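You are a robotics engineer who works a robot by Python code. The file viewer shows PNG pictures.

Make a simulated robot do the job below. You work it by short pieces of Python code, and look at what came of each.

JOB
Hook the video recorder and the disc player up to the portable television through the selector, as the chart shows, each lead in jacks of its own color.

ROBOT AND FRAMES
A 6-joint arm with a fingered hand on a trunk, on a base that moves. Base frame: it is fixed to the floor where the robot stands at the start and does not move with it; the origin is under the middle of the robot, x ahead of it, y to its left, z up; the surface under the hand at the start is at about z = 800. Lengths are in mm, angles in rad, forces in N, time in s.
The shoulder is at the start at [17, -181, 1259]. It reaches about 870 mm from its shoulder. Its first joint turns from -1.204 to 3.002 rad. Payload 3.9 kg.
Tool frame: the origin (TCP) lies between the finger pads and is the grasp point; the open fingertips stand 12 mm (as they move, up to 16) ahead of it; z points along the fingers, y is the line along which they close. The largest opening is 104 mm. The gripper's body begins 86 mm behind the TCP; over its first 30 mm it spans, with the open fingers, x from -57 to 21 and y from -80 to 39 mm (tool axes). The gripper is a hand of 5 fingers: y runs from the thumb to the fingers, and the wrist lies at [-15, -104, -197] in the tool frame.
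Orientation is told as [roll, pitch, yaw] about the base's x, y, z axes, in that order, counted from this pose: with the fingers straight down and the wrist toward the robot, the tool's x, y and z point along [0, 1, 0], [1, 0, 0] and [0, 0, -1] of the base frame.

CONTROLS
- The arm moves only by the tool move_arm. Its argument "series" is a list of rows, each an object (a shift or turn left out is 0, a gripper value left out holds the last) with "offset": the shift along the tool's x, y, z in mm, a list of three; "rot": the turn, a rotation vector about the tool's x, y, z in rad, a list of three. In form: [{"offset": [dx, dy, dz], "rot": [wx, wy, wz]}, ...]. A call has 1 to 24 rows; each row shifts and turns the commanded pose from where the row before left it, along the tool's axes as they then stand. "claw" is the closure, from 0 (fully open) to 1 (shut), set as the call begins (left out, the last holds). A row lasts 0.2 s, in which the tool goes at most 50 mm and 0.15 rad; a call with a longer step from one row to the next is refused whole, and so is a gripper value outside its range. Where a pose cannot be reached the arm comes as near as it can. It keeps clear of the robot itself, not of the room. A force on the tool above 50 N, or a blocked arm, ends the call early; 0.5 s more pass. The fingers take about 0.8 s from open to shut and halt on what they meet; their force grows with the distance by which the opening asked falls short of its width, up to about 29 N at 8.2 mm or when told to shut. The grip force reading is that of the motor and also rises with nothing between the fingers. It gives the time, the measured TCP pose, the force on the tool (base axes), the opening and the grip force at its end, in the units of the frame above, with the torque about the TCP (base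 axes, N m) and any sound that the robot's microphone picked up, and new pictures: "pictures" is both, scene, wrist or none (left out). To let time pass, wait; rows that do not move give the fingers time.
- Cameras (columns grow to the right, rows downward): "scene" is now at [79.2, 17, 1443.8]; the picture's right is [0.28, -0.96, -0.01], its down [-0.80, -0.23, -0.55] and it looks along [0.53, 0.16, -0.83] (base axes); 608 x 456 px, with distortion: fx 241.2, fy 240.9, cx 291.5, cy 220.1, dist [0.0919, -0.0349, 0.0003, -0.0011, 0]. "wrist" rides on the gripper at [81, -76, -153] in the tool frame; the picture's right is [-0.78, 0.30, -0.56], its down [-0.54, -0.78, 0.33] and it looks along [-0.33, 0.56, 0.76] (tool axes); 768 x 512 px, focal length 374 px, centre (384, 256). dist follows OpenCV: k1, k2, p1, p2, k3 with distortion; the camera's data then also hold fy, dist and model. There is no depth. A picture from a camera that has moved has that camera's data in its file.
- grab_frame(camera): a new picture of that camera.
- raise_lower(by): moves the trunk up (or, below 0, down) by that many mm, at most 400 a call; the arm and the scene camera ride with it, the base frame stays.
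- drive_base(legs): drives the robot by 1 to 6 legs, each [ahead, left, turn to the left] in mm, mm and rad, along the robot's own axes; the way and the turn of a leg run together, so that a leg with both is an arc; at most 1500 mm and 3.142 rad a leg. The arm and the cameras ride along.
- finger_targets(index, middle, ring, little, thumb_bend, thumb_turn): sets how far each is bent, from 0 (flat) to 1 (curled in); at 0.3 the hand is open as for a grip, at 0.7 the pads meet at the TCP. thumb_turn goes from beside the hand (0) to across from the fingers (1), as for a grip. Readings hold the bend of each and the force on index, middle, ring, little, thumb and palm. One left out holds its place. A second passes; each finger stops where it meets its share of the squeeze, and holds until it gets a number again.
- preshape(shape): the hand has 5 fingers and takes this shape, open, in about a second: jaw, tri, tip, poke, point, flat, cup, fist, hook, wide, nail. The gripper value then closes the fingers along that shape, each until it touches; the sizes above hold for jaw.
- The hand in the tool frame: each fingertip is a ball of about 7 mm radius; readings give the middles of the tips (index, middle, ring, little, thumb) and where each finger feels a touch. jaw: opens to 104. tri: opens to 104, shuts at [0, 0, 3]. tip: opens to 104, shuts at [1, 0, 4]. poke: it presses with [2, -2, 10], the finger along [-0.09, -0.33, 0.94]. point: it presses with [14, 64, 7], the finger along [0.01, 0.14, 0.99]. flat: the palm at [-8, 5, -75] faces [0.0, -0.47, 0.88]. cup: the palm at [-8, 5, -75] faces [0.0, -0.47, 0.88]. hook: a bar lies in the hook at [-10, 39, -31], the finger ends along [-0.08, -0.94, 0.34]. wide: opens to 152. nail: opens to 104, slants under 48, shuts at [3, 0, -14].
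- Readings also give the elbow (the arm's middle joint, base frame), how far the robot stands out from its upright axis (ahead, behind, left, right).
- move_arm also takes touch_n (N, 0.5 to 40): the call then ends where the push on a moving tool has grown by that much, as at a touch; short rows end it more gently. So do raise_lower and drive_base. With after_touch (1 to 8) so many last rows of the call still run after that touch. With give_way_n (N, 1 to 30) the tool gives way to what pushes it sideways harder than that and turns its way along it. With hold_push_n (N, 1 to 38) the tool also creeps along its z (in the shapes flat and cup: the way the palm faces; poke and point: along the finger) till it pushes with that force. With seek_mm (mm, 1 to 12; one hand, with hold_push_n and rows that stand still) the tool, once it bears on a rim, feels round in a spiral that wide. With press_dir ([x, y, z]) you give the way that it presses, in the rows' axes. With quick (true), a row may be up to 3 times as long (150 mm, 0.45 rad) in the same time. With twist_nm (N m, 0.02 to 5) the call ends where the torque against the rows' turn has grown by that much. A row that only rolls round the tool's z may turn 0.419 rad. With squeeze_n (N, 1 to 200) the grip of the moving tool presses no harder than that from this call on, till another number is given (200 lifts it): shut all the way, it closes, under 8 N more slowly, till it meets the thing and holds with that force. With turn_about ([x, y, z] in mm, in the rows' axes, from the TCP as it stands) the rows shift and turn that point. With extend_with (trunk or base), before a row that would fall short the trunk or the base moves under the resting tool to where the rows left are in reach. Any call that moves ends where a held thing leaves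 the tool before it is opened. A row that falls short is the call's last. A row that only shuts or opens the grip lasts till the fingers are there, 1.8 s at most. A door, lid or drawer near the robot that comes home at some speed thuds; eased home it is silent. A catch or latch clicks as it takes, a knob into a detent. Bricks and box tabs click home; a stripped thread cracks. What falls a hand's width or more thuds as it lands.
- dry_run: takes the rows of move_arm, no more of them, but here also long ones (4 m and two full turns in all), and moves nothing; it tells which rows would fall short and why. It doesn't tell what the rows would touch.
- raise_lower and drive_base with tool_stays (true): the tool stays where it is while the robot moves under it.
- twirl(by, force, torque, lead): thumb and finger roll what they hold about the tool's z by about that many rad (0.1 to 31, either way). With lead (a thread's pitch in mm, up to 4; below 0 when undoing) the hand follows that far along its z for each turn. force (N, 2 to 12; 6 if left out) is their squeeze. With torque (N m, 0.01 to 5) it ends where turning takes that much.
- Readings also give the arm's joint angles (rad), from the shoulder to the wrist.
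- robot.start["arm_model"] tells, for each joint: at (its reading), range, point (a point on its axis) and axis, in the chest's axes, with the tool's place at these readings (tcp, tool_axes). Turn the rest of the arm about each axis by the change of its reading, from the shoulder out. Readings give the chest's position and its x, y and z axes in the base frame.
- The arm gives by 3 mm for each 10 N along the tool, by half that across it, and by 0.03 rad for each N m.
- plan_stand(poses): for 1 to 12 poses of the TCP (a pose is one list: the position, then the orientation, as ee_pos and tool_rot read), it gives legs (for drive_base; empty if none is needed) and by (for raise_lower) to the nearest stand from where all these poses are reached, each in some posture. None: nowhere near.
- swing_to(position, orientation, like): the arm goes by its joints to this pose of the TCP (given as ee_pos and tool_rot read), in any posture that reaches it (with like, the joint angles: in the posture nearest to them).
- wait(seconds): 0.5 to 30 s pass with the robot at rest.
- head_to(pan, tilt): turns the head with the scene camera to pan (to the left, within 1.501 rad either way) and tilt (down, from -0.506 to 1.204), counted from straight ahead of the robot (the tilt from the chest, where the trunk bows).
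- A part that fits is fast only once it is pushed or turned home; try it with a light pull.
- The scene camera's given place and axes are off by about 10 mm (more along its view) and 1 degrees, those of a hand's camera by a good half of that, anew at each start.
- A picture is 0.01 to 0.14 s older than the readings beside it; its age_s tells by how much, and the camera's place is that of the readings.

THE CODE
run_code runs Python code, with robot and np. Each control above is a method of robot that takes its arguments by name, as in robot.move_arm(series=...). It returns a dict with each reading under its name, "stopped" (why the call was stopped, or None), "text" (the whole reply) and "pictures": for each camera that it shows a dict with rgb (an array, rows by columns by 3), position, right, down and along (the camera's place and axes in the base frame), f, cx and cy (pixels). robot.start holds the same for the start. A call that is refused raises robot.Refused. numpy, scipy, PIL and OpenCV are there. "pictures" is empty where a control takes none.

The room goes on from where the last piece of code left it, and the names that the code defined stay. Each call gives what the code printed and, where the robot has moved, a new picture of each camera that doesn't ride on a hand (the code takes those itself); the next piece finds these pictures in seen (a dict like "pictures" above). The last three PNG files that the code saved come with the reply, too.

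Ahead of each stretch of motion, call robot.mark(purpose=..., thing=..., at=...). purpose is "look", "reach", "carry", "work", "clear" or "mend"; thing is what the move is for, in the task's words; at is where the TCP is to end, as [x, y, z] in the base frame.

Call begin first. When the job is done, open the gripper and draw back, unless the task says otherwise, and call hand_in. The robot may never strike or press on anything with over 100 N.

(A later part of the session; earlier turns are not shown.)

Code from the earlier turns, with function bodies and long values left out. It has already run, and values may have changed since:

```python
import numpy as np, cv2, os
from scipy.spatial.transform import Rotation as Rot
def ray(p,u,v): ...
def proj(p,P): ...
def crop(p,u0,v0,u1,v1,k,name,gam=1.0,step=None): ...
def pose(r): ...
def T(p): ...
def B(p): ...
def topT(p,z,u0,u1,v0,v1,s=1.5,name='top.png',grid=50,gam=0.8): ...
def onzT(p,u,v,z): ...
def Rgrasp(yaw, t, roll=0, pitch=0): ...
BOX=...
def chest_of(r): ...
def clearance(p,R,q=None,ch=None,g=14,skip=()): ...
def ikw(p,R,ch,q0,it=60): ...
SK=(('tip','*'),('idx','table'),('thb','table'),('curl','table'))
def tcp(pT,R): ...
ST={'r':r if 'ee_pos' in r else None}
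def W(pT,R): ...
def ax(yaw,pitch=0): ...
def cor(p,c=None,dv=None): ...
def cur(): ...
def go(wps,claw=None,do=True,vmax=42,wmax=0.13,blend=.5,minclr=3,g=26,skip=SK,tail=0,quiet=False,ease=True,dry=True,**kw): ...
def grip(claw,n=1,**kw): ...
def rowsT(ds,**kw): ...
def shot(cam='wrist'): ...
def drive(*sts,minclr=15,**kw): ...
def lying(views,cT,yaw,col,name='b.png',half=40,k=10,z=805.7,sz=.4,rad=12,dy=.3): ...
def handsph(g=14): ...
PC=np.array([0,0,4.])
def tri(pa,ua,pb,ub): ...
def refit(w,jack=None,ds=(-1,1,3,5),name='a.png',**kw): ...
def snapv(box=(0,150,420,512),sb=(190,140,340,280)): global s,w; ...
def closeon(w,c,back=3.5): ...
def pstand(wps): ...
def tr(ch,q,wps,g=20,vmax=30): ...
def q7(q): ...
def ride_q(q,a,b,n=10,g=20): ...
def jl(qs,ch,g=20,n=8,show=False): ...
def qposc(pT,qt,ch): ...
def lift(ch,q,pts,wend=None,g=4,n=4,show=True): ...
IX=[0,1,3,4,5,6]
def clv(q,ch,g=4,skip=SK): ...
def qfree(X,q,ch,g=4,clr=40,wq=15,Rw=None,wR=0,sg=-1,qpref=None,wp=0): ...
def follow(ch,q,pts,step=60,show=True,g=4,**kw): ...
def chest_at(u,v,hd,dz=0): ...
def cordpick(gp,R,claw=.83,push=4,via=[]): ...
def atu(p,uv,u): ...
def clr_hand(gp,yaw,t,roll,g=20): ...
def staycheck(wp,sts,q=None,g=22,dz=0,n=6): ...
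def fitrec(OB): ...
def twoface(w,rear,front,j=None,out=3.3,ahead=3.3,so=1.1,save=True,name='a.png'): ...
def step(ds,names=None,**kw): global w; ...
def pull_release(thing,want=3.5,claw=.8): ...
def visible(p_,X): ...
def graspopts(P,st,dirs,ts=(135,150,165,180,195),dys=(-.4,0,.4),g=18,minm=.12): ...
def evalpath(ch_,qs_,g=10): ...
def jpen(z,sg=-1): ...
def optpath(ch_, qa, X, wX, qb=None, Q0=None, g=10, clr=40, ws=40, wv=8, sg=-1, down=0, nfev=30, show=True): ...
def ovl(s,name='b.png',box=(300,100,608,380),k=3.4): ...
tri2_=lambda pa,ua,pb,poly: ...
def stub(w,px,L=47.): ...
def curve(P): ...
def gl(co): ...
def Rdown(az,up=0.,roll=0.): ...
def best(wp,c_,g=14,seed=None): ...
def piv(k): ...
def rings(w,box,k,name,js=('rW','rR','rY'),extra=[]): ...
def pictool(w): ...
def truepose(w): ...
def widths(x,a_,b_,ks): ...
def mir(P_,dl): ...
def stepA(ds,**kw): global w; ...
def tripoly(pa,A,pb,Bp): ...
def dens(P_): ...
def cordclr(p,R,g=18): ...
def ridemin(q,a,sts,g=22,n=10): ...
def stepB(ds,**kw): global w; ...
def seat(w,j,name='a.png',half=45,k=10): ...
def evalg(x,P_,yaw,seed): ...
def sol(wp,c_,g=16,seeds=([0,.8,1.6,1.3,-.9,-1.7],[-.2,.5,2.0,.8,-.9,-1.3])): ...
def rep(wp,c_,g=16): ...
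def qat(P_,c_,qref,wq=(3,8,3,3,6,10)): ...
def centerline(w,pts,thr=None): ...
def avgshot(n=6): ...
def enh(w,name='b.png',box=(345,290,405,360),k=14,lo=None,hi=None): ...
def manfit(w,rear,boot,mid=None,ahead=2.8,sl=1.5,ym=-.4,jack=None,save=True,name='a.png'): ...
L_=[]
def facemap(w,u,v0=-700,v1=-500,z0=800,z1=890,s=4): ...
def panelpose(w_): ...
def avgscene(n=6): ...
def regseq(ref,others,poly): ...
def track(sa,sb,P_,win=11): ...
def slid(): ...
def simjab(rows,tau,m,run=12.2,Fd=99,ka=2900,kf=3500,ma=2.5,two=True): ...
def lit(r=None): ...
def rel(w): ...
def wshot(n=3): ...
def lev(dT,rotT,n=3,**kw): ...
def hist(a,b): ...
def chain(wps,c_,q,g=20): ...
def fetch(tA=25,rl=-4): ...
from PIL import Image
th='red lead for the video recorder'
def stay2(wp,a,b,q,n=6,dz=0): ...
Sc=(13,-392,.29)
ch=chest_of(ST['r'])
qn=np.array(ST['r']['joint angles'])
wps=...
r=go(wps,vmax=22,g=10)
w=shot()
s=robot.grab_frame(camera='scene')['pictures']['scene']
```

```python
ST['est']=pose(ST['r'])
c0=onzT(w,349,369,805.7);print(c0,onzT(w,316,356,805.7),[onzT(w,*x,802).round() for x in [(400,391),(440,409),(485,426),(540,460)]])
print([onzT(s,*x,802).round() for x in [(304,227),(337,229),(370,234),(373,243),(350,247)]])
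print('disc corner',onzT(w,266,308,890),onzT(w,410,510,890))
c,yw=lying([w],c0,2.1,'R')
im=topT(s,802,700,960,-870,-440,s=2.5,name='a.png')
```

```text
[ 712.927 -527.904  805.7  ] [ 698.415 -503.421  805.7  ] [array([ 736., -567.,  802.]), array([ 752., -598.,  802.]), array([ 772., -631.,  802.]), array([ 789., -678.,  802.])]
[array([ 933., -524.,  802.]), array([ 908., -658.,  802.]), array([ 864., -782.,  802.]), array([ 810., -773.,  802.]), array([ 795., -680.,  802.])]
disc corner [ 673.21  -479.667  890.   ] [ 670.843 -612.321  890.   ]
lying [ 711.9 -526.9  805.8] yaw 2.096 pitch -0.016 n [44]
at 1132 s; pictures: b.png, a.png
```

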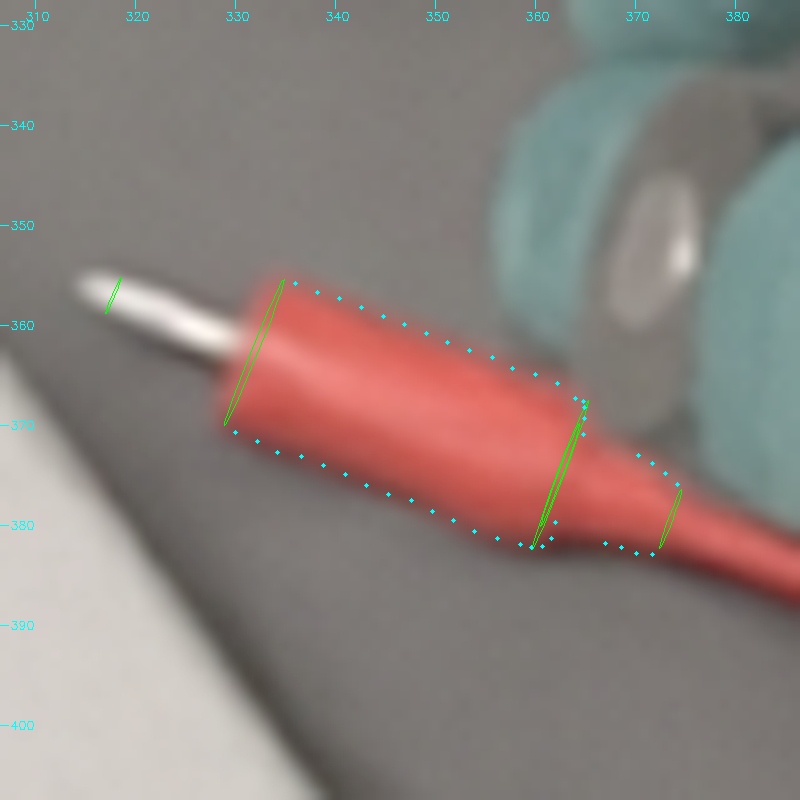

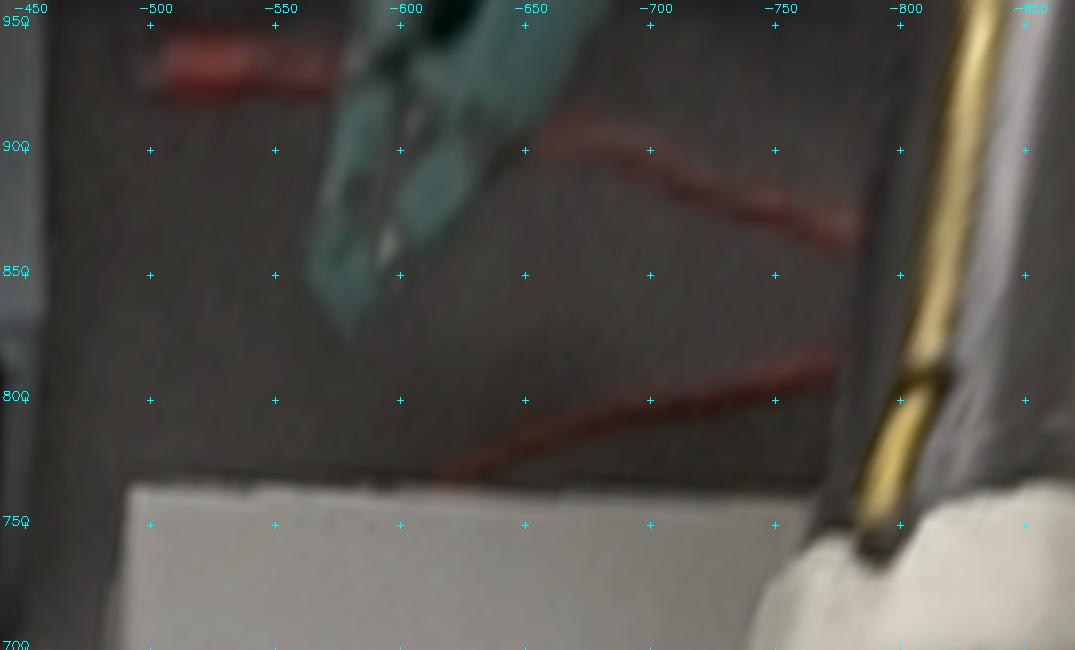

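```python
ch=chest_of(ST['r']);qn=np.array(ST['r']['joint angles'])
for t_ in (20,30,40,50):
  for ro in (4,10,16):
    R_=Rgrasp(2.1,t_,ro);g_=c-3.5*ax(yw);g_[2]=808;wp=W(g_,R_);q_,e=ikw(*wp,ch,qn,it=150)
    cl=[z for z in clearance(*wp,q_,ch,16,SK)];print(t_,ro,round(e,1),q_[IX].round(2),cl[:3])
c_,rad,nm=handsph(16)
print([(n,*p.round().astype(int).tolist(),int(r_)) for p,r_,n in zip(c_,rad,nm) if n in('tip','thb','idx')])
```

```text
20 4 0.0 [ 0.88  0.38  0.86  0.8  -1.33 -0.38] [(13.0, 'thb', 'disc'), (51.0, 'palm', 'table'), (67.0, 'idx', 'shelf')]
20 10 0.0 [ 1.01  0.34  0.66  0.69 -1.36 -0.4 ] [(18.0, 'thb', 'disc'), (47.0, 'palm', 'table'), (66.0, 'idx', 'shelf')]
20 16 6.0 [ 1.34  0.3   0.05  0.56 -1.2  -0.54] [(22.0, 'thb', 'disc'), (44.0, 'palm', 'table'), (64.0, 'idx', 'shelf')]
30 4 0.0 [ 1.13  0.4   0.36  0.93 -1.28 -0.58] [(15.0, 'flange', 'disc'), (38.0, 'palm', 'table'), (72.0, 'idx', 'shelf')]
30 10 19.2 [ 1.13  0.38  0.41  0.83 -1.36 -0.48] [(21.0, 'thb', 'disc'), (35.0, 'palm', 'table'), (71.0, 'idx', 'shelf')]
30 16 34.5 [ 1.13  0.35  0.45  0.74 -1.44 -0.39] [(24.0, 'thb', 'disc'), (31.0, 'palm', 'table'), (70.0, 'idx', 'shelf')]
40 4 40.1 [ 1.07  0.43  0.45  1.08 -1.41 -0.51] [(15.0, 'flange', 'disc'), (24.0, 'palm', 'table'), (74.0, 'idx', 'shelf')]
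40 10 49.4 [ 1.09  0.41  0.45  0.98 -1.46 -0.43] [(21.0, 'palm', 'table'), (24.0, 'thb', 'disc'), (73.0, 'idx', 'shelf')]
40 16 60.3 [ 1.11  0.39  0.45  0.89 -1.52 -0.36] [(18.0, 'palm', 'table'), (25.0, 'thb', 'disc'), (73.0, 'idx', 'shelf')]
50 4 74.2 [ 1.04  0.45  0.45  1.23 -1.51 -0.47] [(9.0, 'palm', 'table'), (10.0, 'wrist', 'disc'), (68.0, 'wrist', 'wallR')]
50 10 80.1 [ 1.06  0.43  0.45  1.13 -1.55 -0.39] [(6.0, 'palm', 'table'), (23.0, 'wrist', 'disc'), (75.0, 'idx', 'shelf')]
50 16 87.8 [ 1.08  0.41  0.45  1.04 -1.6  -0.32] [(3.0, 'palm', 'table'), (26.0, 'thb', 'disc'), (75.0, 'idx', 'shelf')]
[('tip', 0, 15, 4, 7), ('tip', 0, -15, 3, 7), ('idx', 2, 21, -12, 8), ('idx', 4, 24, -22, 8), ('idx', 6, 27, -33, 8), ('idx', 6, 27, -33, 9), ('idx', 8, 30, -52, 9), ('idx', 9, 32, -72, 9), ('thb', 0, -18, -16, 9), ('thb', 0, -23, -30, 9), ('thb', 0, -28, -45, 9), ('thb', 0, -28, -45, 14), ('thb', 2, -33, -68, 14), ('thb', 3, -38, -90, 14)]
at 1132 s; pictures: none, as the robot has not moved
```

```python
pv=None
for t_,n,r_ in L_:
    p_,R_=pose(r_);P_=T(p_+R_@PC);ff=r_['finger forces']
    if pv is not None and pv[3] and np.linalg.norm(P_-pv[1])>25 and pv[4]>.8:
        an=np.linalg.norm(Rot.from_matrix(pv[2].T@R_).as_rotvec())
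        print(round(t_),'dt',round(t_-pv[0],1),'d',(P_-pv[1]).round().astype(int),'rot',round(an,2),'gap',pv[4],'->',r_['finger_gap'],'f',pv[5],'->',ff[0],'LOST' if min(ff[0],ff[4])<1 else '')
    pv=(t_,P_,R_,min(ff[0],ff[4])>2,r_['finger_gap'],ff[0])
```

```text
18 dt 2.0 d [ 18 -66  36] rot 0.04 gap 5.0 -> 4.1 f 5.8 -> 11.0 
42 dt 4.2 d [-84 -91  38] rot 0.52 gap 9.0 -> 24.5 f 9.9 -> 0.0 LOST
72 dt 4.3 d [ -9 -69   2] rot 0.14 gap 6.6 -> 22.9 f 13.2 -> 0.0 LOST
103 dt 9.6 d [ -7 -40 -23] rot 1.21 gap 4.4 -> 20.9 f 5.6 -> 0.1 LOST
109 dt 2.7 d [33 39 36] rot 1.22 gap 9.7 -> 8.5 f 6.1 -> 4.0 
208 dt 4.1 d [-53 -65   0] rot 0.23 gap 7.8 -> 0.0 f 9.2 -> 0.0 LOST
219 dt 1.9 d [ -7 -50  -2] rot 0.14 gap 2.1 -> 1.8 f 11.0 -> 12.2 
223 dt 3.7 d [  2 -87   2] rot 0.33 gap 1.8 -> 2.2 f 12.2 -> 11.4 
231 dt 5.1 d [30 39  5] rot 1.96 gap 2.2 -> 0.4 f 11.1 -> 5.4 
269 dt 3.0 d [ -3 -87   0] rot 0.48 gap 12.7 -> 10.9 f 9.0 -> 11.6 
274 dt 4.4 d [39 42 33] rot 2.21 gap 10.9 -> 11.5 f 11.6 -> 2.8 
276 dt 2.7 d [24  4  7] rot 0.0 gap 11.5 -> 0.0 f 2.8 -> 0.0 LOST
336 dt 3.1 d [26  0  0] rot 0.0 gap 12.1 -> 9.1 f 2.2 -> 3.2 
349 dt 4.6 d [-104  -50   65] rot 0.09 gap 7.6 -> 21.6 f 13.0 -> 0.0 LOST
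424 dt 2.5 d [131  86  29] rot 0.02 gap 3.5 -> 3.5 f 9.3 -> 9.2 
435 dt 5.7 d [-249 -140  -46] rot 0.28 gap 3.4 -> 21.0 f 14.2 -> 0.0 LOST
520 dt 3.6 d [237  25  78] rot 0.62 gap 1.1 -> 2.2 f 5.4 -> 5.2 
535 dt 5.1 d [-188    3  -19] rot 0.11 gap 9.2 -> 20.3 f 14.1 -> 0.1 LOST
589 dt 4.8 d [-92 -19  76] rot 0.01 gap 10.3 -> 20.0 f 11.9 -> 0.0 LOST
713 dt 2.2 d [ 5 32 22] rot 0.39 gap 8.0 -> 8.1 f 4.1 -> 3.9 
732 dt 4.8 d [-115  -82   52] rot 0.56 gap 11.3 -> 22.3 f 11.2 -> 0.0 LOST
749 dt 3.8 d [-123   75   22] rot 0.38 gap 5.4 -> 5.4 f 4.5 -> 4.2 
751 dt 2.3 d [ 5 99  8] rot 0.03 gap 5.4 -> 5.4 f 4.2 -> 4.0 
840 dt 5.5 d [-83  51  45] rot 1.67 gap 6.6 -> 7.4 f 3.3 -> 2.9 
842 dt 2.1 d [-13 196   3] rot 0.0 gap 7.4 -> 7.4 f 2.9 -> 2.9 
844 dt 1.5 d [ 19   2 -34] rot 0.0 gap 7.4 -> 7.5 f 2.9 -> 2.8 
881 dt 2.2 d [ 0 40 22] rot 0.47 gap 8.1 -> 8.1 f 3.6 -> 3.6 
934 dt 3.1 d [ 5 59 -9] rot 0.88 gap 4.4 -> 4.5 f 3.7 -> 4.0 
938 dt 3.9 d [-40 -11  20] rot 0.16 gap 4.5 -> 16.4 f 4.0 -> 0.1 LOST
1004 dt 1.4 d [ 0  9 25] rot 0.01 gap 6.2 -> 5.0 f 10.6 -> 4.6 
1006 dt 2.6 d [ 47 137 -78] rot 0.27 gap 5.0 -> 6.2 f 4.6 -> 4.9 
1028 dt 1.4 d [-20   4  22] rot 0.01 gap 5.8 -> 8.1 f 12.1 -> 4.2 
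1030 dt 2.5 d [-136  107  -53] rot 0.12 gap 8.1 -> 8.1 f 4.2 -> 4.0 
1031 dt 1.2 d [ 24   7 -27] rot 0.08 gap 8.1 -> 8.1 f 4.0 -> 3.9
at 1132 s; pictures: none, as the robot has not moved
```

```python
BOX['disc']=([388,-845,800],[673,-477,890])
RA=Rgrasp(2.1,20,5);gA=c-4.5*ax(yw);gA[2]=807
robot.mark(purpose='mend',thing=th,at=tcp(gA,RA).tolist())
r=go([W(gA+[3,0,85],RA),W(gA+[0,0,22],RA)],claw=.82,g=17,vmax=24,tail=1)
w=shot();c,yw=lying([w],c,yw,'R');off=T(truepose(w)[0]-cur()[0]);print(off);Image.fromarray(w['rgb']).save('a.png')
```

```text
rows 6 ik err 0.0 jump 0.09 q end [ 0.9   0.38  0.    0.91  0.78 -1.39 -0.34] [(15.0, 'thb', 'disc', 5), (68.0, 'idx', 'shelf', 2), (71.0, 'palm', 'table', 5), (89.0, 'idx', 'sel', 3)]
t 1133.9 | pinch [ 715.6 -533.3  829.5] F [0.  0.1 0.1] gap 18.9 grip 0.1 ff [0.0, 0.1, 0.0, 0.0, 0.1, 0.0] q [ 0.89  0.38  0.93  0.78 -1.4  -0.33]
   >> stops so far: 2
lying [ 711.5 -527.9  805.8] yaw 2.1 pitch 0.008 n [43]
[-0.162 -0.666  0.399]
at 1134 s; pictures: scene, b.png, a.png
```

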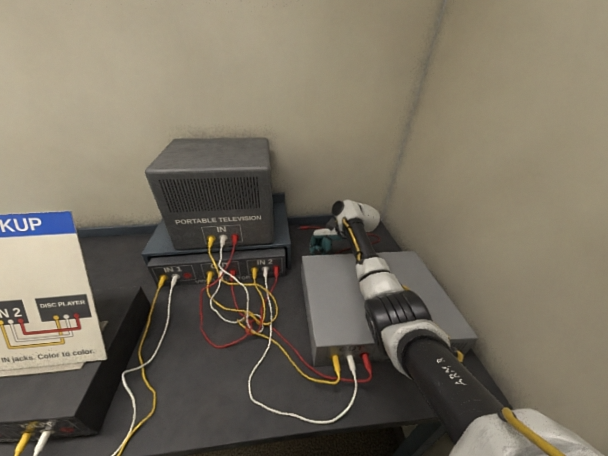

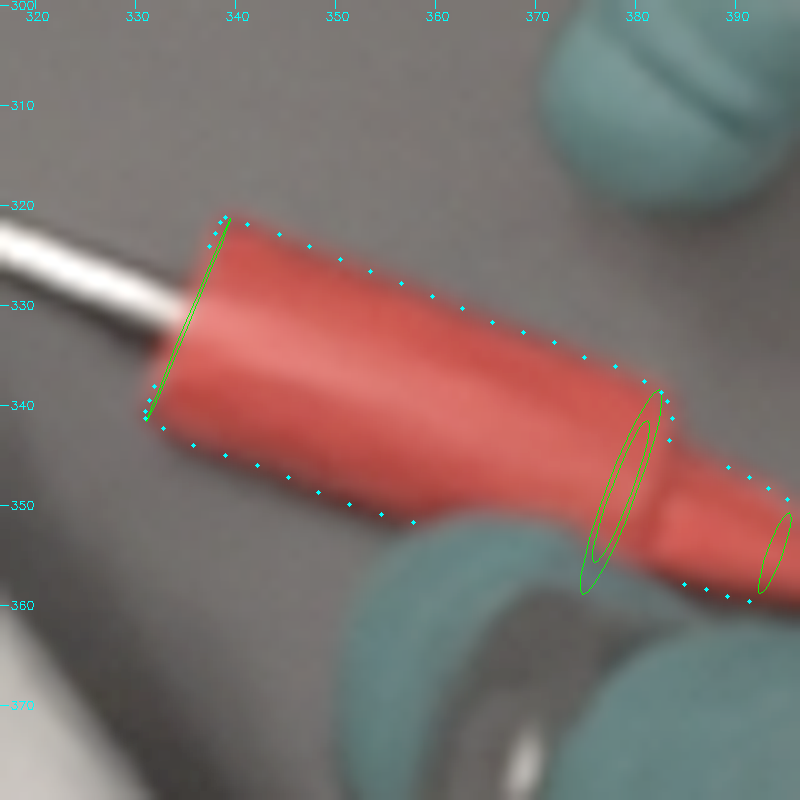

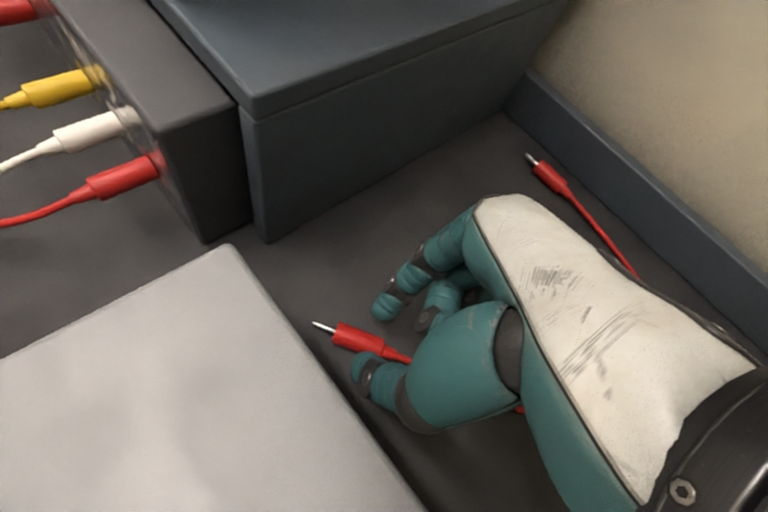

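```python
RA=Rgrasp(2.1,20,4);gA=c-off*[1,1,0]-4.0*ax(yw);gA[2]=806.2
r=go([W(gA+[0,0,10],RA),W(gA,RA)],claw=.84,vmax=12,tail=1,minclr=0,g=15,quiet=True);ST['est']=W(gA,RA)
f=T(r['force'])[2];dz=float(np.clip((f-5.5)/1.6,-2,2)) if abs(f-5.5)>1.2 else 0.
r=rowsT([[0,0,dz],[0,0,0],[0,0,0]],claw=1.0,squeeze_n=10);print(dz,r['fingertips'])
w=shot();crop(w,320,290,420,380,9,'b.png',.8,step=5)
```

```text
t 1134.9 | pinch [ 713.9 -530.   808.5] F [0.3 0.2 4.4] gap 16.8 grip 0.0 ff [4.2, 0.0, 0.1, 0.1, 0.0, 0.0] q [ 0.88  0.37  0.89  0.78 -1.34 -0.36]
   >> touch: [[-4.7, 13.9, 10.7], -, -, -, -]
   >> stops so far: 2
t 1136.7 | pinch [ 714.3 -530.   809. ] F [1.1 1.7 4.3] gap 7.0 grip 10.4 ff [11.7, 0.1, 0.0, 0.1, 9.4, 0.0] q [ 0.88  0.37  0.88  0.78 -1.34 -0.36]
   >> touch: [[-1.0, 7.7, 6.5], -, -, -, [0.0, -3.6, 3.9]]
   >> stops so far: 2
0.0 [[0.8, 11.3, 4.2], [-8.9, -2.6, -55.4], [-25.2, -7.0, -63.7], [-37.1, -6.4, -69.9], [0.4, -9.4, 4.0]]
at 1137 s; pictures: scene, b.png
```

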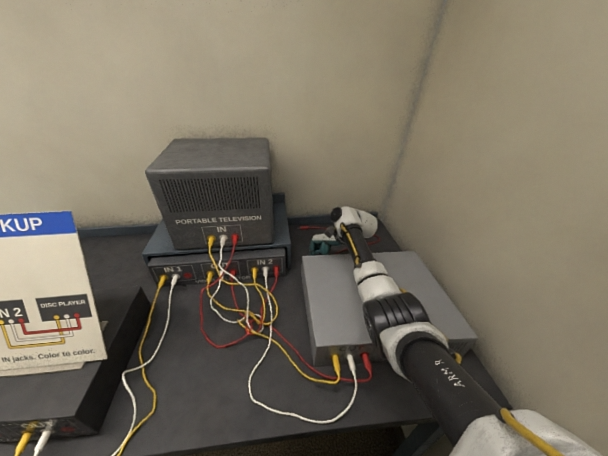

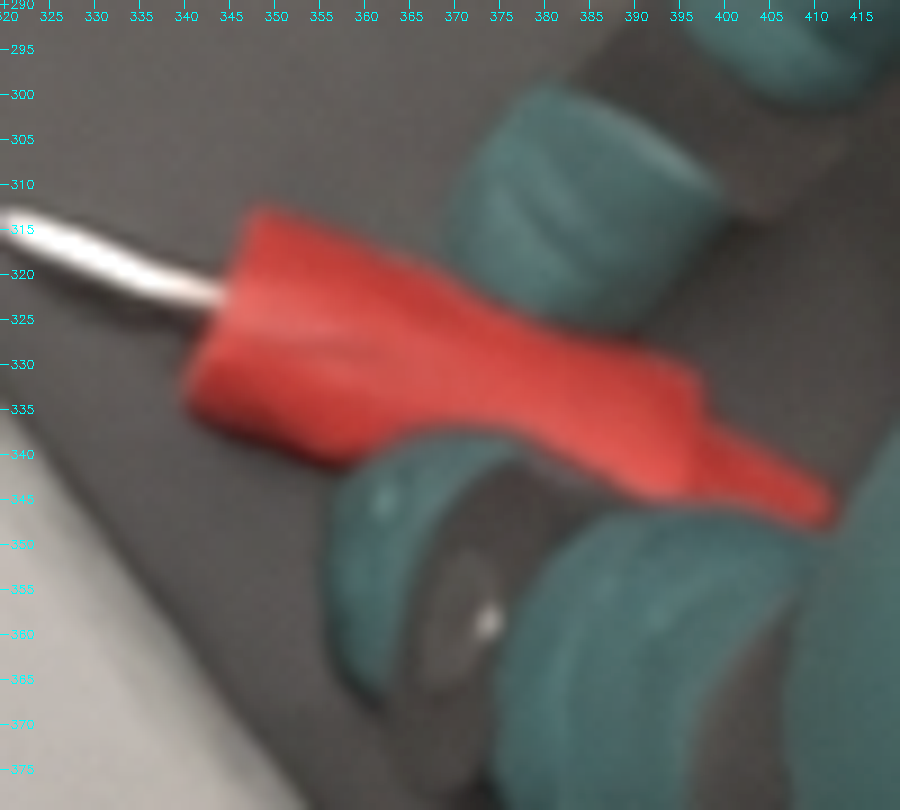

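```python
ch=chest_of(ST['r']);qn=np.array(ST['r']['joint angles'])
wps=[W([715,-532,830],Rgrasp(2.08,28,2)),W([714,-536,865],Rgrasp(2.05,38,0)),W([708,-540,902],Rgrasp(2.05,48,-3)),W([685,-540,922],Rgrasp(2.1,52,-3))]
wps2=[W([650,-540,922],Rgrasp(2.2,48,-2)),W([610,-540,912],Rgrasp(2.3,35,0)),W([575,-540,905],Rgrasp(2.38,27,0)),W([545,-540,901],Rgrasp(2.42,23,2))]
chain(wps+wps2,ch,qn,g=10)
```

```text
[ 715. -532.  830.] 0.0 [ 0.94  0.43  0.79  0.95 -1.35 -0.38] 0.65 (18.0, 'thb', 'disc') (75.0, 'idx', 'shelf')
     [ 714. -536.  865.] 0.0 [ 0.98  0.49  0.73  1.14 -1.4  -0.34] 0.6 (21.0, 'thb', 'disc') (83.0, 'idx', 'shelf')
     [ 708. -540.  902.] 0.0 [ 1.02  0.55  0.66  1.33 -1.46 -0.34] 0.54 (28.0, 'thb', 'disc') (55.0, 'wrist', 'wallR')
     [ 685. -540.  922.] 0.0 [ 0.94  0.59  0.81  1.45 -1.54 -0.25] 0.47 (34.0, 'thb', 'disc') (45.0, 'wrist', 'wallR')
     [ 650. -540.  922.] 0.0 [ 0.8   0.63  1.07  1.48 -1.59 -0.18] 0.41 (25.0, 'curl', 'disc') (53.0, 'wrist', 'wallR')
     [ 610. -540.  912.] 0.0 [ 0.62  0.67  1.44  1.4  -1.6  -0.13] 0.41 (28.0, 'idx', 'disc') (86.0, 'wrist', 'wallR')
     [ 575. -540.  905.] 0.0 [ 0.47  0.72  1.67  1.39 -1.56 -0.13] 0.45 (22.0, 'idx', 'disc') (73.0, 'elbow', 'wallR')
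     [ 545. -540.  901.] 0.0 [ 0.38  0.77  1.83  1.37 -1.55 -0.09] 0.46 (17.0, 'idx', 'disc') (55.0, 'elbow', 'wallR')
at 1137 s; pictures: none, as the robot has not moved
```

```python
robot.mark(purpose='carry',thing=th,at=wps2[-1][0].tolist())
r=go(wps[:3],vmax=10,wmax=.06,g=10,minclr=0)
w=shot();s=robot.grab_frame(camera='scene')['pictures']['scene'];crop(w,320,290,420,380,9,'b.png',.8,step=5);crop(s,280,180,440,300,7,'a.png',.7,step=10)
```

```text
rows 12 ik err 0.0 jump 0.06 q end [ 1.02  0.55  0.    0.66  1.33 -1.46 -0.34] [(15.0, 'thb', 'disc', 0), (52.0, 'palm', 'table', 0), (55.0, 'wrist', 'wallR', 11), (70.0, 'idx', 'shelf', 0)]
t 1139.7 | pinch [ 707.7 -540.6  901.7] F [-0.6 -0.6 -0.9] gap 7.6 grip 4.8 ff [4.0, 0.0, 0.0, 0.0, 4.0, 0.0] q [ 0.97  0.55  0.76  1.34 -1.46 -0.28]
   >> touch: [[0.3, 7.1, 4.6], -, -, -, [0.0, -3.4, 4.3]]
   >> stops so far: 2
at 1140 s; pictures: scene, b.png, a.png
```

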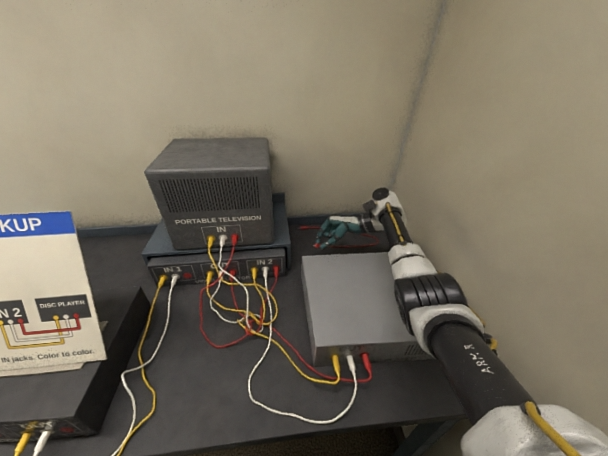

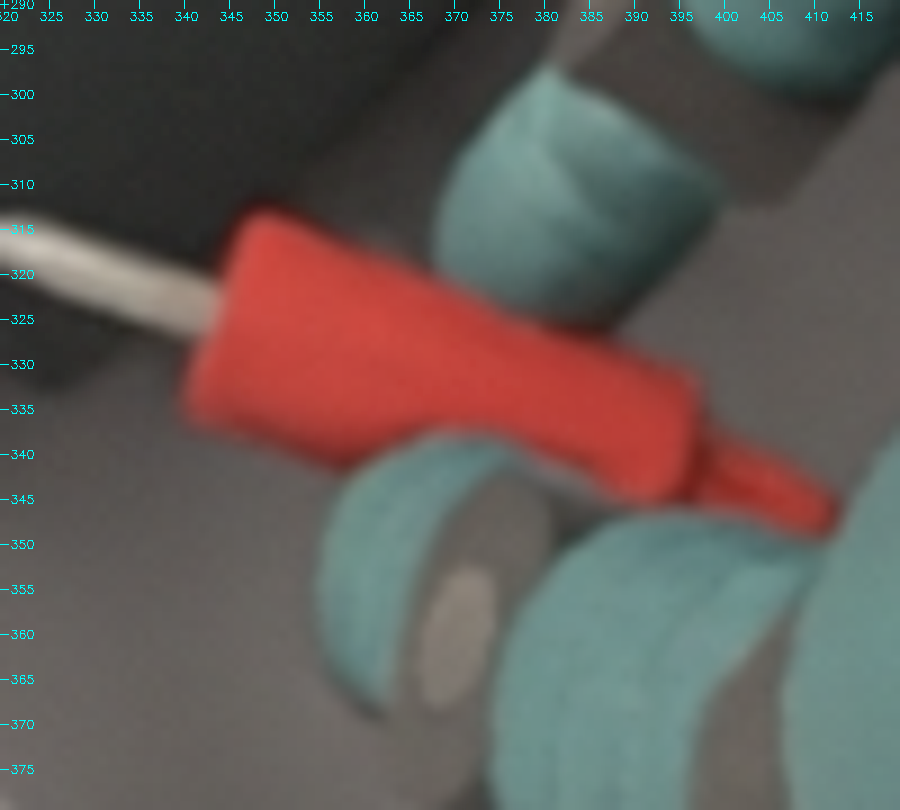

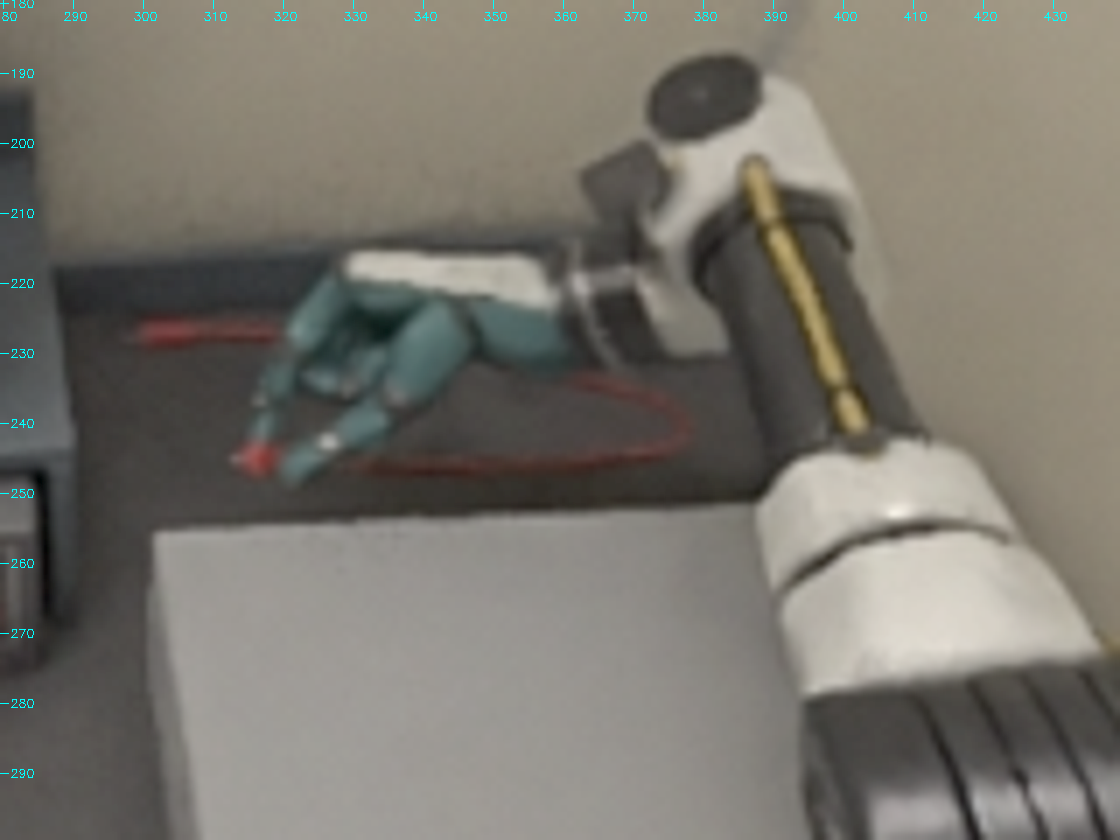

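```python
r=go([wps[3]]+wps2,vmax=10,wmax=.06,g=10,minclr=0)
w=shot();s=robot.grab_frame(camera='scene')['pictures']['scene'];Image.fromarray(w['rgb']).save('b.png');crop(s,280,190,460,330,6,'a.png',.7,step=10)
```

```text
rows 19 ik err 0.0 jump 0.08 q end [ 0.37  0.77  0.    1.84  1.37 -1.55 -0.08] [(17.0, 'idx', 'disc', 18), (47.0, 'wrist', 'wallR', 2), (89.0, 'idx', 'shelf', 0), (115.0, 'elbow', 'table', 15)]
t 1144.5 | pinch [ 543.2 -539.5  900.8] F [ 0.5 -0.  -0.6] gap 5.8 grip 4.9 ff [3.6, 0.0, 0.0, 0.0, 3.6, 0.1] q [ 0.38  0.75  1.85  1.35 -1.57 -0.07]
   >> touch: [[0.4, 6.9, 5.8], -, -, -, [-0.1, -4.6, 5.0]]
   >> stops so far: 2
at 1145 s; pictures: scene, b.png, a.png
```

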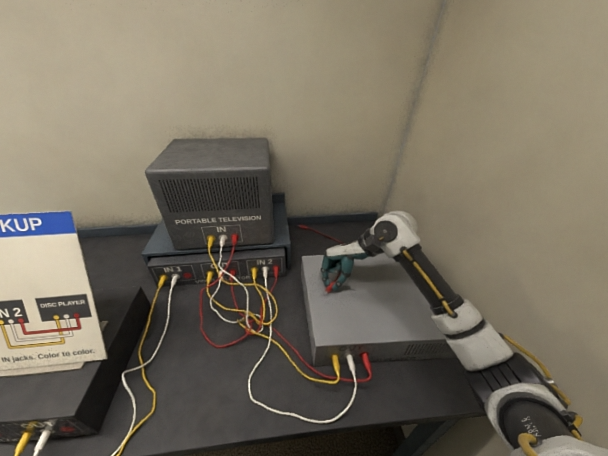

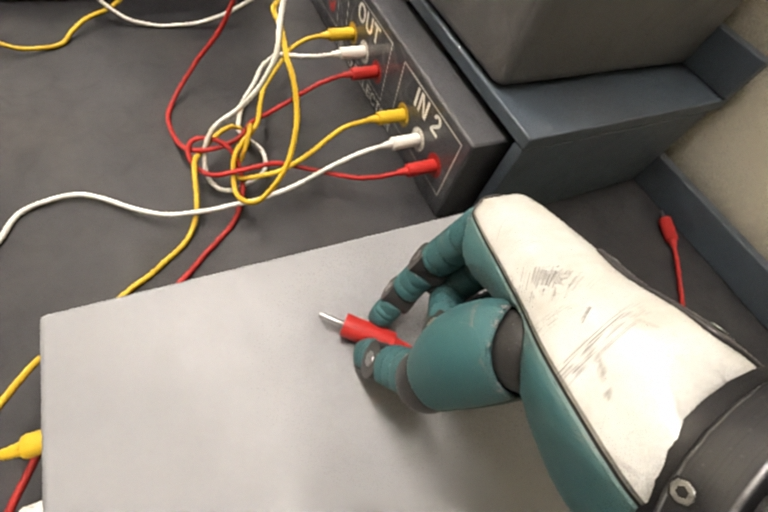

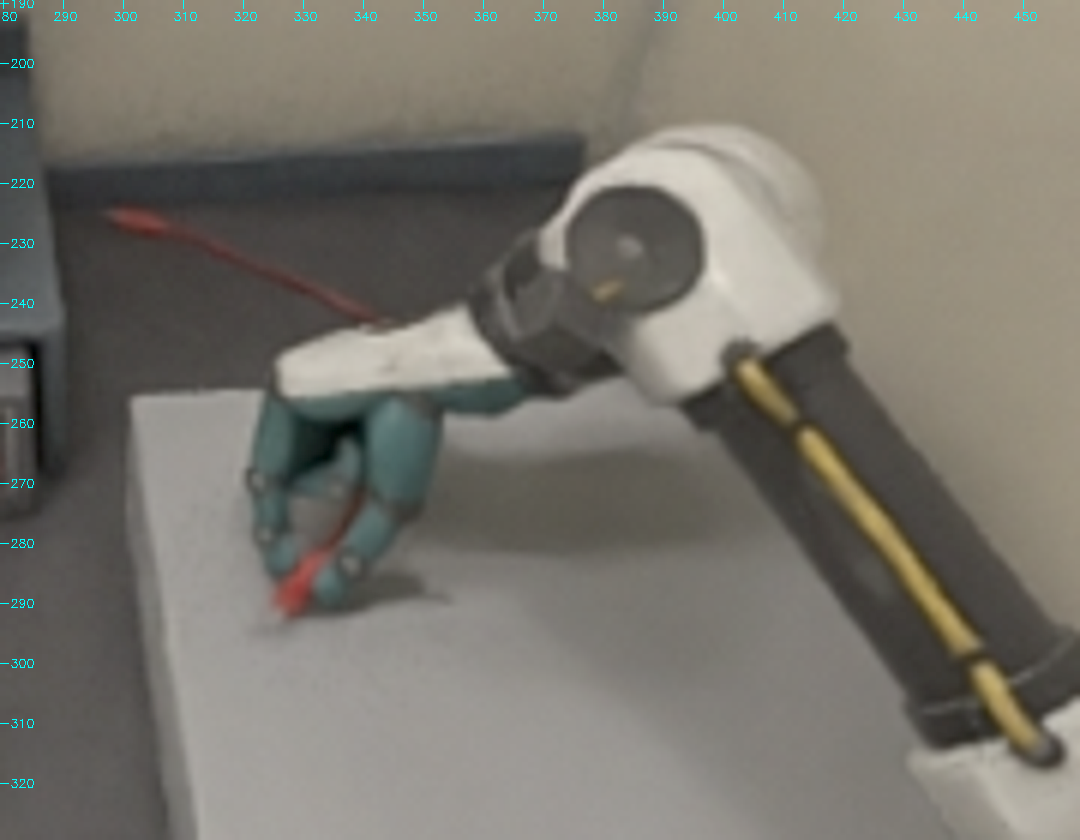

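```python
ch=chest_of(ST['r']);qn=np.array(ST['r']['joint angles'])
chain([W([520,-520,899],Rgrasp(2.45,21,2)),W([510,-515,899],Rgrasp(2.5,18,4)),W([505,-515,899],Rgrasp(2.5,15,4))],ch,qn,g=10)
print([onzT(s,*x,892).round() for x in [(333,281),(339,273)]],[onzT(s,*x,802).round() for x in [(302,226),(312,229),(330,237),(344,243)]])
```

```text
[ 520. -520.  899.] 0.0 [ 0.31  0.75  1.96  1.32 -1.54 -0.04] 0.47 (16.0, 'idx', 'disc') (55.0, 'elbow', 'wallR')
     [ 510. -515.  899.] 0.0 [ 0.32  0.7   2.01  1.25 -1.63 -0.06] 0.38 (15.0, 'idx', 'disc') (68.0, 'elbow', 'wallR')
     [ 505. -515.  899.] 0.0 [ 0.29  0.7   2.07  1.21 -1.62 -0.05] 0.38 (15.0, 'idx', 'disc') (66.0, 'elbow', 'wallR')
[array([ 567., -552.,  892.]), array([ 594., -576.,  892.])] [array([ 941., -517.,  802.]), array([ 917., -556.,  802.]), array([ 859., -619.,  802.]), array([ 819., -664.,  802.])]
at 1145 s; pictures: none, as the robot has not moved
```

```python
wS=W([510,-515,899],Rgrasp(2.48,19,3))
robot.mark(purpose='carry',thing=th,at=wS[0].tolist())
r=go([W([525,-526,901],Rgrasp(2.45,21,2)),wS],vmax=10,g=10,minclr=0,quiet=True)
robot.mark(purpose='clear',thing=th,at=W([520,-523,925],Rgrasp(2.48,15,3))[0].tolist())
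r=grip(.8)
w=shot();Image.fromarray(w['rgb']).save('b.png')
```

```text
t 1146.1 | pinch [ 510.4 -514.7  899.6] F [0.4 0.3 1.8] gap 6.5 grip 4.1 ff [4.0, 0.1, 0.0, 0.1, 4.4, 0.1] q [ 0.31  0.71  2.02  1.26 -1.61 -0.03]
   >> touch: [[0.8, 7.2, 6.6], -, -, -, [0.1, -4.6, 5.6]]
   >> stops so far: 2
t 1147.6 | pinch [ 510.2 -514.7  899.5] F [0.  0.4 1.3] gap 24.2 grip 0.1 ff [0.8, 0.0, 0.0, 0.0, 0.0, 0.0] q [ 0.31  0.71  2.02  1.26 -1.61 -0.03]
   >> touch: [[-5.4, 21.3, 10.8], -, -, -, -]
   >> stops so far: 2
at 1148 s; pictures: scene, b.png
```

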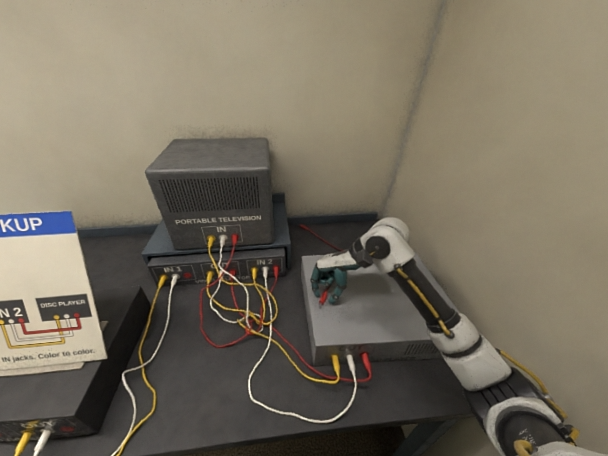

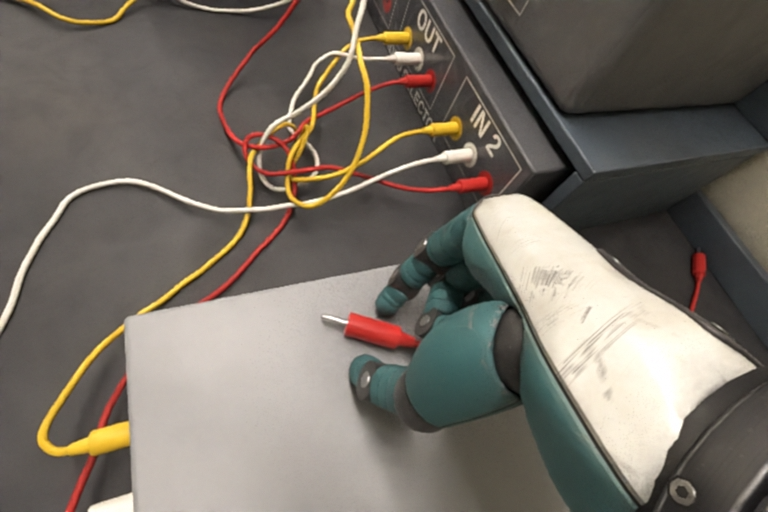

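```python
RC=Rgrasp(2.48,-5,0)
wps=[W([530,-532,930],Rgrasp(2.48,15,2)),W([620,-605,935],Rgrasp(2.48,4,0)),W([690,-665,918],RC)]
chain(wps+[W([701,-658,868],RC)],ch,np.array(ST['r']['joint angles']),g=20)
robot.mark(purpose='reach',thing=th,at=tcp([701,-658,870],RC).tolist())
r=go(wps,vmax=34,g=22,quiet=True)
w=shot();s=robot.grab_frame(camera='scene')['pictures']['scene'];Image.fromarray(w['rgb']).save('b.png');crop(s,280,190,460,330,6,'a.png',.7,step=10)
```

```text
[ 530. -532.  930.] 0.0 [ 0.36  0.79  2.    1.3  -1.59 -0.05] 0.42 (47.0, 'idx', 'disc') (49.0, 'elbow', 'wallR')
     [ 620. -605.  935.] 0.0 [ 0.55  0.77  1.69  1.18 -1.58 -0.39] 0.42 (53.0, 'idx', 'disc') (64.0, 'elbow', 'wallR')
     [ 690. -665.  918.] 0.0 [ 0.72  0.7   1.34  1.   -1.52 -0.73] 0.49 (39.0, 'thb', 'disc') (61.0, 'wrist', 'wallR')
     [ 701. -658.  868.] 0.0 [ 0.72  0.63  1.22  0.94 -1.43 -0.82] 0.58 (5.0, 'thb', 'disc') (68.0, 'wrist', 'wallR')
t 1149.8 | pinch [ 692.9 -664.   915.8] F [ 0.2 -0.5  0. ] gap 20.4 grip 0.1 ff [0.0, 0.1, 0.0, 0.0, 0.0, 0.1] q [ 0.72  0.69  1.36  0.99 -1.52 -0.72]
   >> stops so far: 2
   miss [ 2.9  1.  -2.2]
at 1150 s; pictures: scene, b.png, a.png
```

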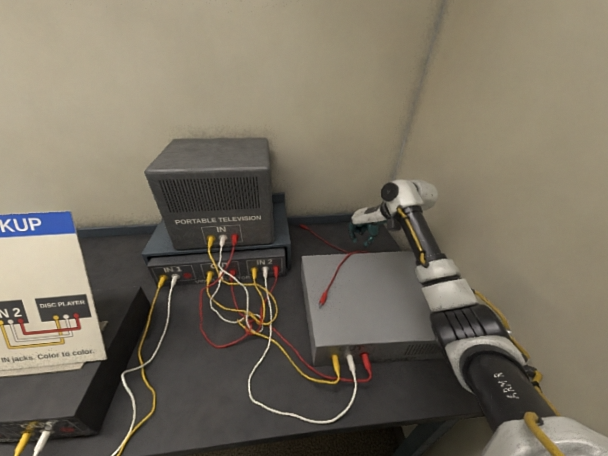

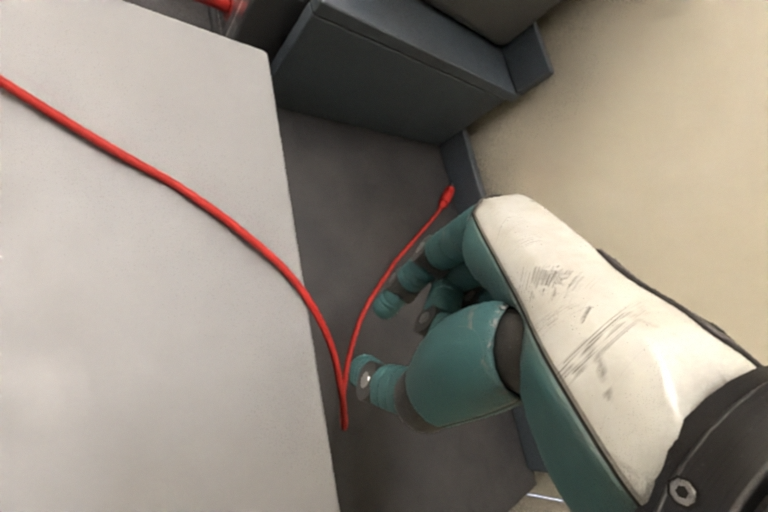

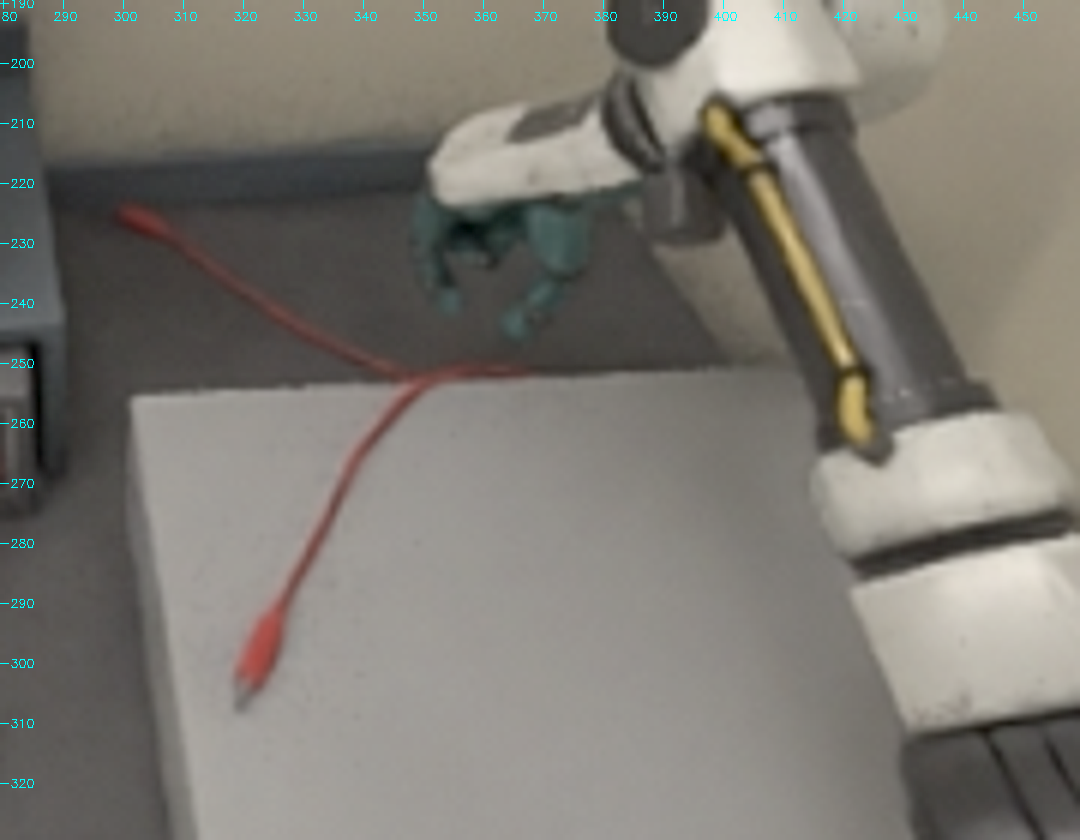

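```python
from scipy import ndimage as ndi
from scipy.interpolate import splprep,splev
wa=avgshot();img=wa['rgb'].astype(float);red=img[...,0]-.5*(img[...,1]+img[...,2])
pts0=np.array([(10,87),(100,142),(170,183),(225,220),(270,256),(303,292),(322,325),(335,357),(342,390),(346,420)],float)
tck,_=splprep(pts0.T,s=4);uu=np.linspace(0,1,60);Pp=np.array(splev(uu,tck)).T;Tn=np.array(splev(uu,tck,der=1)).T;Tn/=np.linalg.norm(Tn,axis=1)[:,None];Nn=np.c_[-Tn[:,1],Tn[:,0]]
wc=cor(wa);res=[]
for p_,t_,n_ in zip(Pp,Tn,Nn):
    ss=np.arange(-12,12.01,.1);prof=np.mean([ndi.map_coordinates(red,[(p_[1]+k*t_[1]+ss*n_[1]),(p_[0]+k*t_[0]+ss*n_[0])],order=1) for k in(-2,-1,0,1,2)],0)
    bg=np.percentile(prof,15);i=prof.argmax();hf=bg+(prof[i]-bg)*.45;a=i;b=i
    while a>0 and prof[a]>hf:a-=1
    while b<len(ss)-1 and prof[b]>hf:b+=1
    e1=p_+ss[a]*n_;e2=p_+ss[b]*n_;o,d1=ray(wc,*e1);_,d2=ray(wc,*e2);m=(e1+e2)/2;_,dm=ray(wc,*m)
    pl=np.cross(dm,ray(wc,*(m+t_))[1]);pl/=np.linalg.norm(pl);ang=abs((d1-d2)@pl)
    dist=(892-o[2])/dm[2];res.append((m,ang,dist,o,dm))
for m,ang,dist,o,dm in res[::2]: print(m.round(1),'ang',round(ang*1000,2),'D@892',round(ang*dist,2),T(o+dm*dist).round(0),'dist',round(dist))
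```

```text
[10.5 86.4] ang 16.59 D@892 3.58 [ 559. -543.  892.] dist 216
[24.7 95.3] ang 16.5 D@892 3.53 [ 563. -546.  892.] dist 214
[ 38.9 104.1] ang 16.93 D@892 3.59 [ 567. -549.  892.] dist 212
[ 53.1 113. ] ang 16.78 D@892 3.53 [ 571. -552.  892.] dist 210
[ 67.4 121.7] ang 16.79 D@892 3.51 [ 575. -555.  892.] dist 209
[ 81.7 130.4] ang 16.78 D@892 3.48 [ 580. -558.  892.] dist 207
[ 96.2 139.1] ang 17.98 D@892 3.71 [ 584. -561.  892.] dist 206
[110.7 147.6] ang 17.96 D@892 3.68 [ 589. -564.  892.] dist 205
[125.3 156. ] ang 18.14 D@892 3.7 [ 594. -567.  892.] dist 204
[140.  164.3] ang 18.08 D@892 3.67 [ 599. -571.  892.] dist 203
[154.9 172.2] ang 17.56 D@892 3.56 [ 605. -574.  892.] dist 203
[169.5 180.6] ang 17.9 D@892 3.62 [ 610. -577.  892.] dist 202
[183.9 189.5] ang 17.07 D@892 3.44 [ 616. -581.  892.] dist 202
[197.8 198.9] ang 18.06 D@892 3.63 [ 622. -586.  892.] dist 201
[211.8 208.5] ang 18.82 D@892 3.78 [ 627. -590.  892.] dist 201
[225.5 218.4] ang 19.08 D@892 3.83 [ 633. -595.  892.] dist 201
[238.7 229. ] ang 17.85 D@892 3.59 [ 639. -600.  892.] dist 201
[252.  239.5] ang 18.29 D@892 3.68 [ 645. -606.  892.] dist 201
[264.8 250.4] ang 18.45 D@892 3.73 [ 651. -612.  892.] dist 202
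[277.3 261.7] ang 18.59 D@892 3.77 [ 657. -618.  892.] dist 203
[288.8 274. ] ang 18.18 D@892 3.7 [ 662. -625.  892.] dist 204
[299.5 287. ] ang 18.73 D@892 3.83 [ 667. -633.  892.] dist 204
[308.9 300.8] ang 19.0 D@892 3.9 [ 671. -640.  892.] dist 205
[317.4 315.2] ang 18.48 D@892 3.81 [ 675. -649.  892.] dist 206
[325.1 330. ] ang 17.43 D@892 3.61 [ 678. -657.  892.] dist 207
[331.2 345.6] ang 16.6 D@892 3.45 [ 680. -666.  892.] dist 208
[336.  361.7] ang 15.5 D@892 3.24 [ 681. -675.  892.] dist 209
[341.9 377.6] ang 30.59 D@892 6.43 [ 682. -683.  892.] dist 210
[342.6 394.7] ang 16.0 D@892 3.37 [ 681. -692.  892.] dist 210
[343.6 411.8] ang 18.26 D@892 3.85 [ 680. -700.  892.] dist 211
at 1150 s; pictures: none, as the robot has not moved
```

```python
sa=avgscene();crop(sa,335,238,380,268,24,'a.png',.7,step=5);crop(wa,280,270,400,440,6,'b.png',.7,step=10)
sc=cor(sa)
for px in [(299.5,287),(317.4,315.2),(331.2,345.6),(336,361.7),(342,390),(345.5,428)]:
    o,d=ray(wc,*px);d0=(892-o[2])/d[2]
    print(px,[(s_,T(o+d*(d0+s_)).round().astype(int).tolist(),proj(sc,o+d*(d0+s_))[0].round(1).tolist()) for s_ in ((0,15,30) if px[1]<380 else (30,60,90))])
print('edge',proj(sc,B([[672,-600,890],[671,-660,890],[670,-720,890]])).round(1))
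```

```text
(299.5, 287) [(0, [667, -633, 892], [350.9, 254.0]), (15, [674, -630, 879], [348.9, 255.4]), (30, [681, -628, 866], [347.0, 256.9])]
(317.4, 315.2) [(0, [675, -649, 892], [355.3, 252.0]), (15, [682, -647, 879], [353.5, 253.3]), (30, [690, -646, 866], [351.8, 254.6])]
(331.2, 345.6) [(0, [680, -666, 892], [360.1, 250.6]), (15, [687, -666, 879], [358.7, 251.8]), (30, [695, -666, 867], [357.3, 253.0])]
(336, 361.7) [(0, [681, -675, 892], [362.8, 250.2]), (15, [689, -675, 879], [361.4, 251.4]), (30, [697, -676, 867], [360.1, 252.5])]
(342, 390) [(30, [697, -693, 867], [365.2, 252.1]), (60, [713, -696, 842], [363.2, 254.3]), (90, [729, -699, 816], [361.4, 256.3])]
(345.5, 428) [(30, [695, -714, 867], [371.8, 252.2]), (60, [710, -720, 842], [370.4, 254.4]), (90, [726, -725, 817], [369.1, 256.4])]
edge [[340.1 253.9]
 [359.1 253. ]
 [378.1 252.1]]
at 1150 s; pictures: a.png, b.png
```

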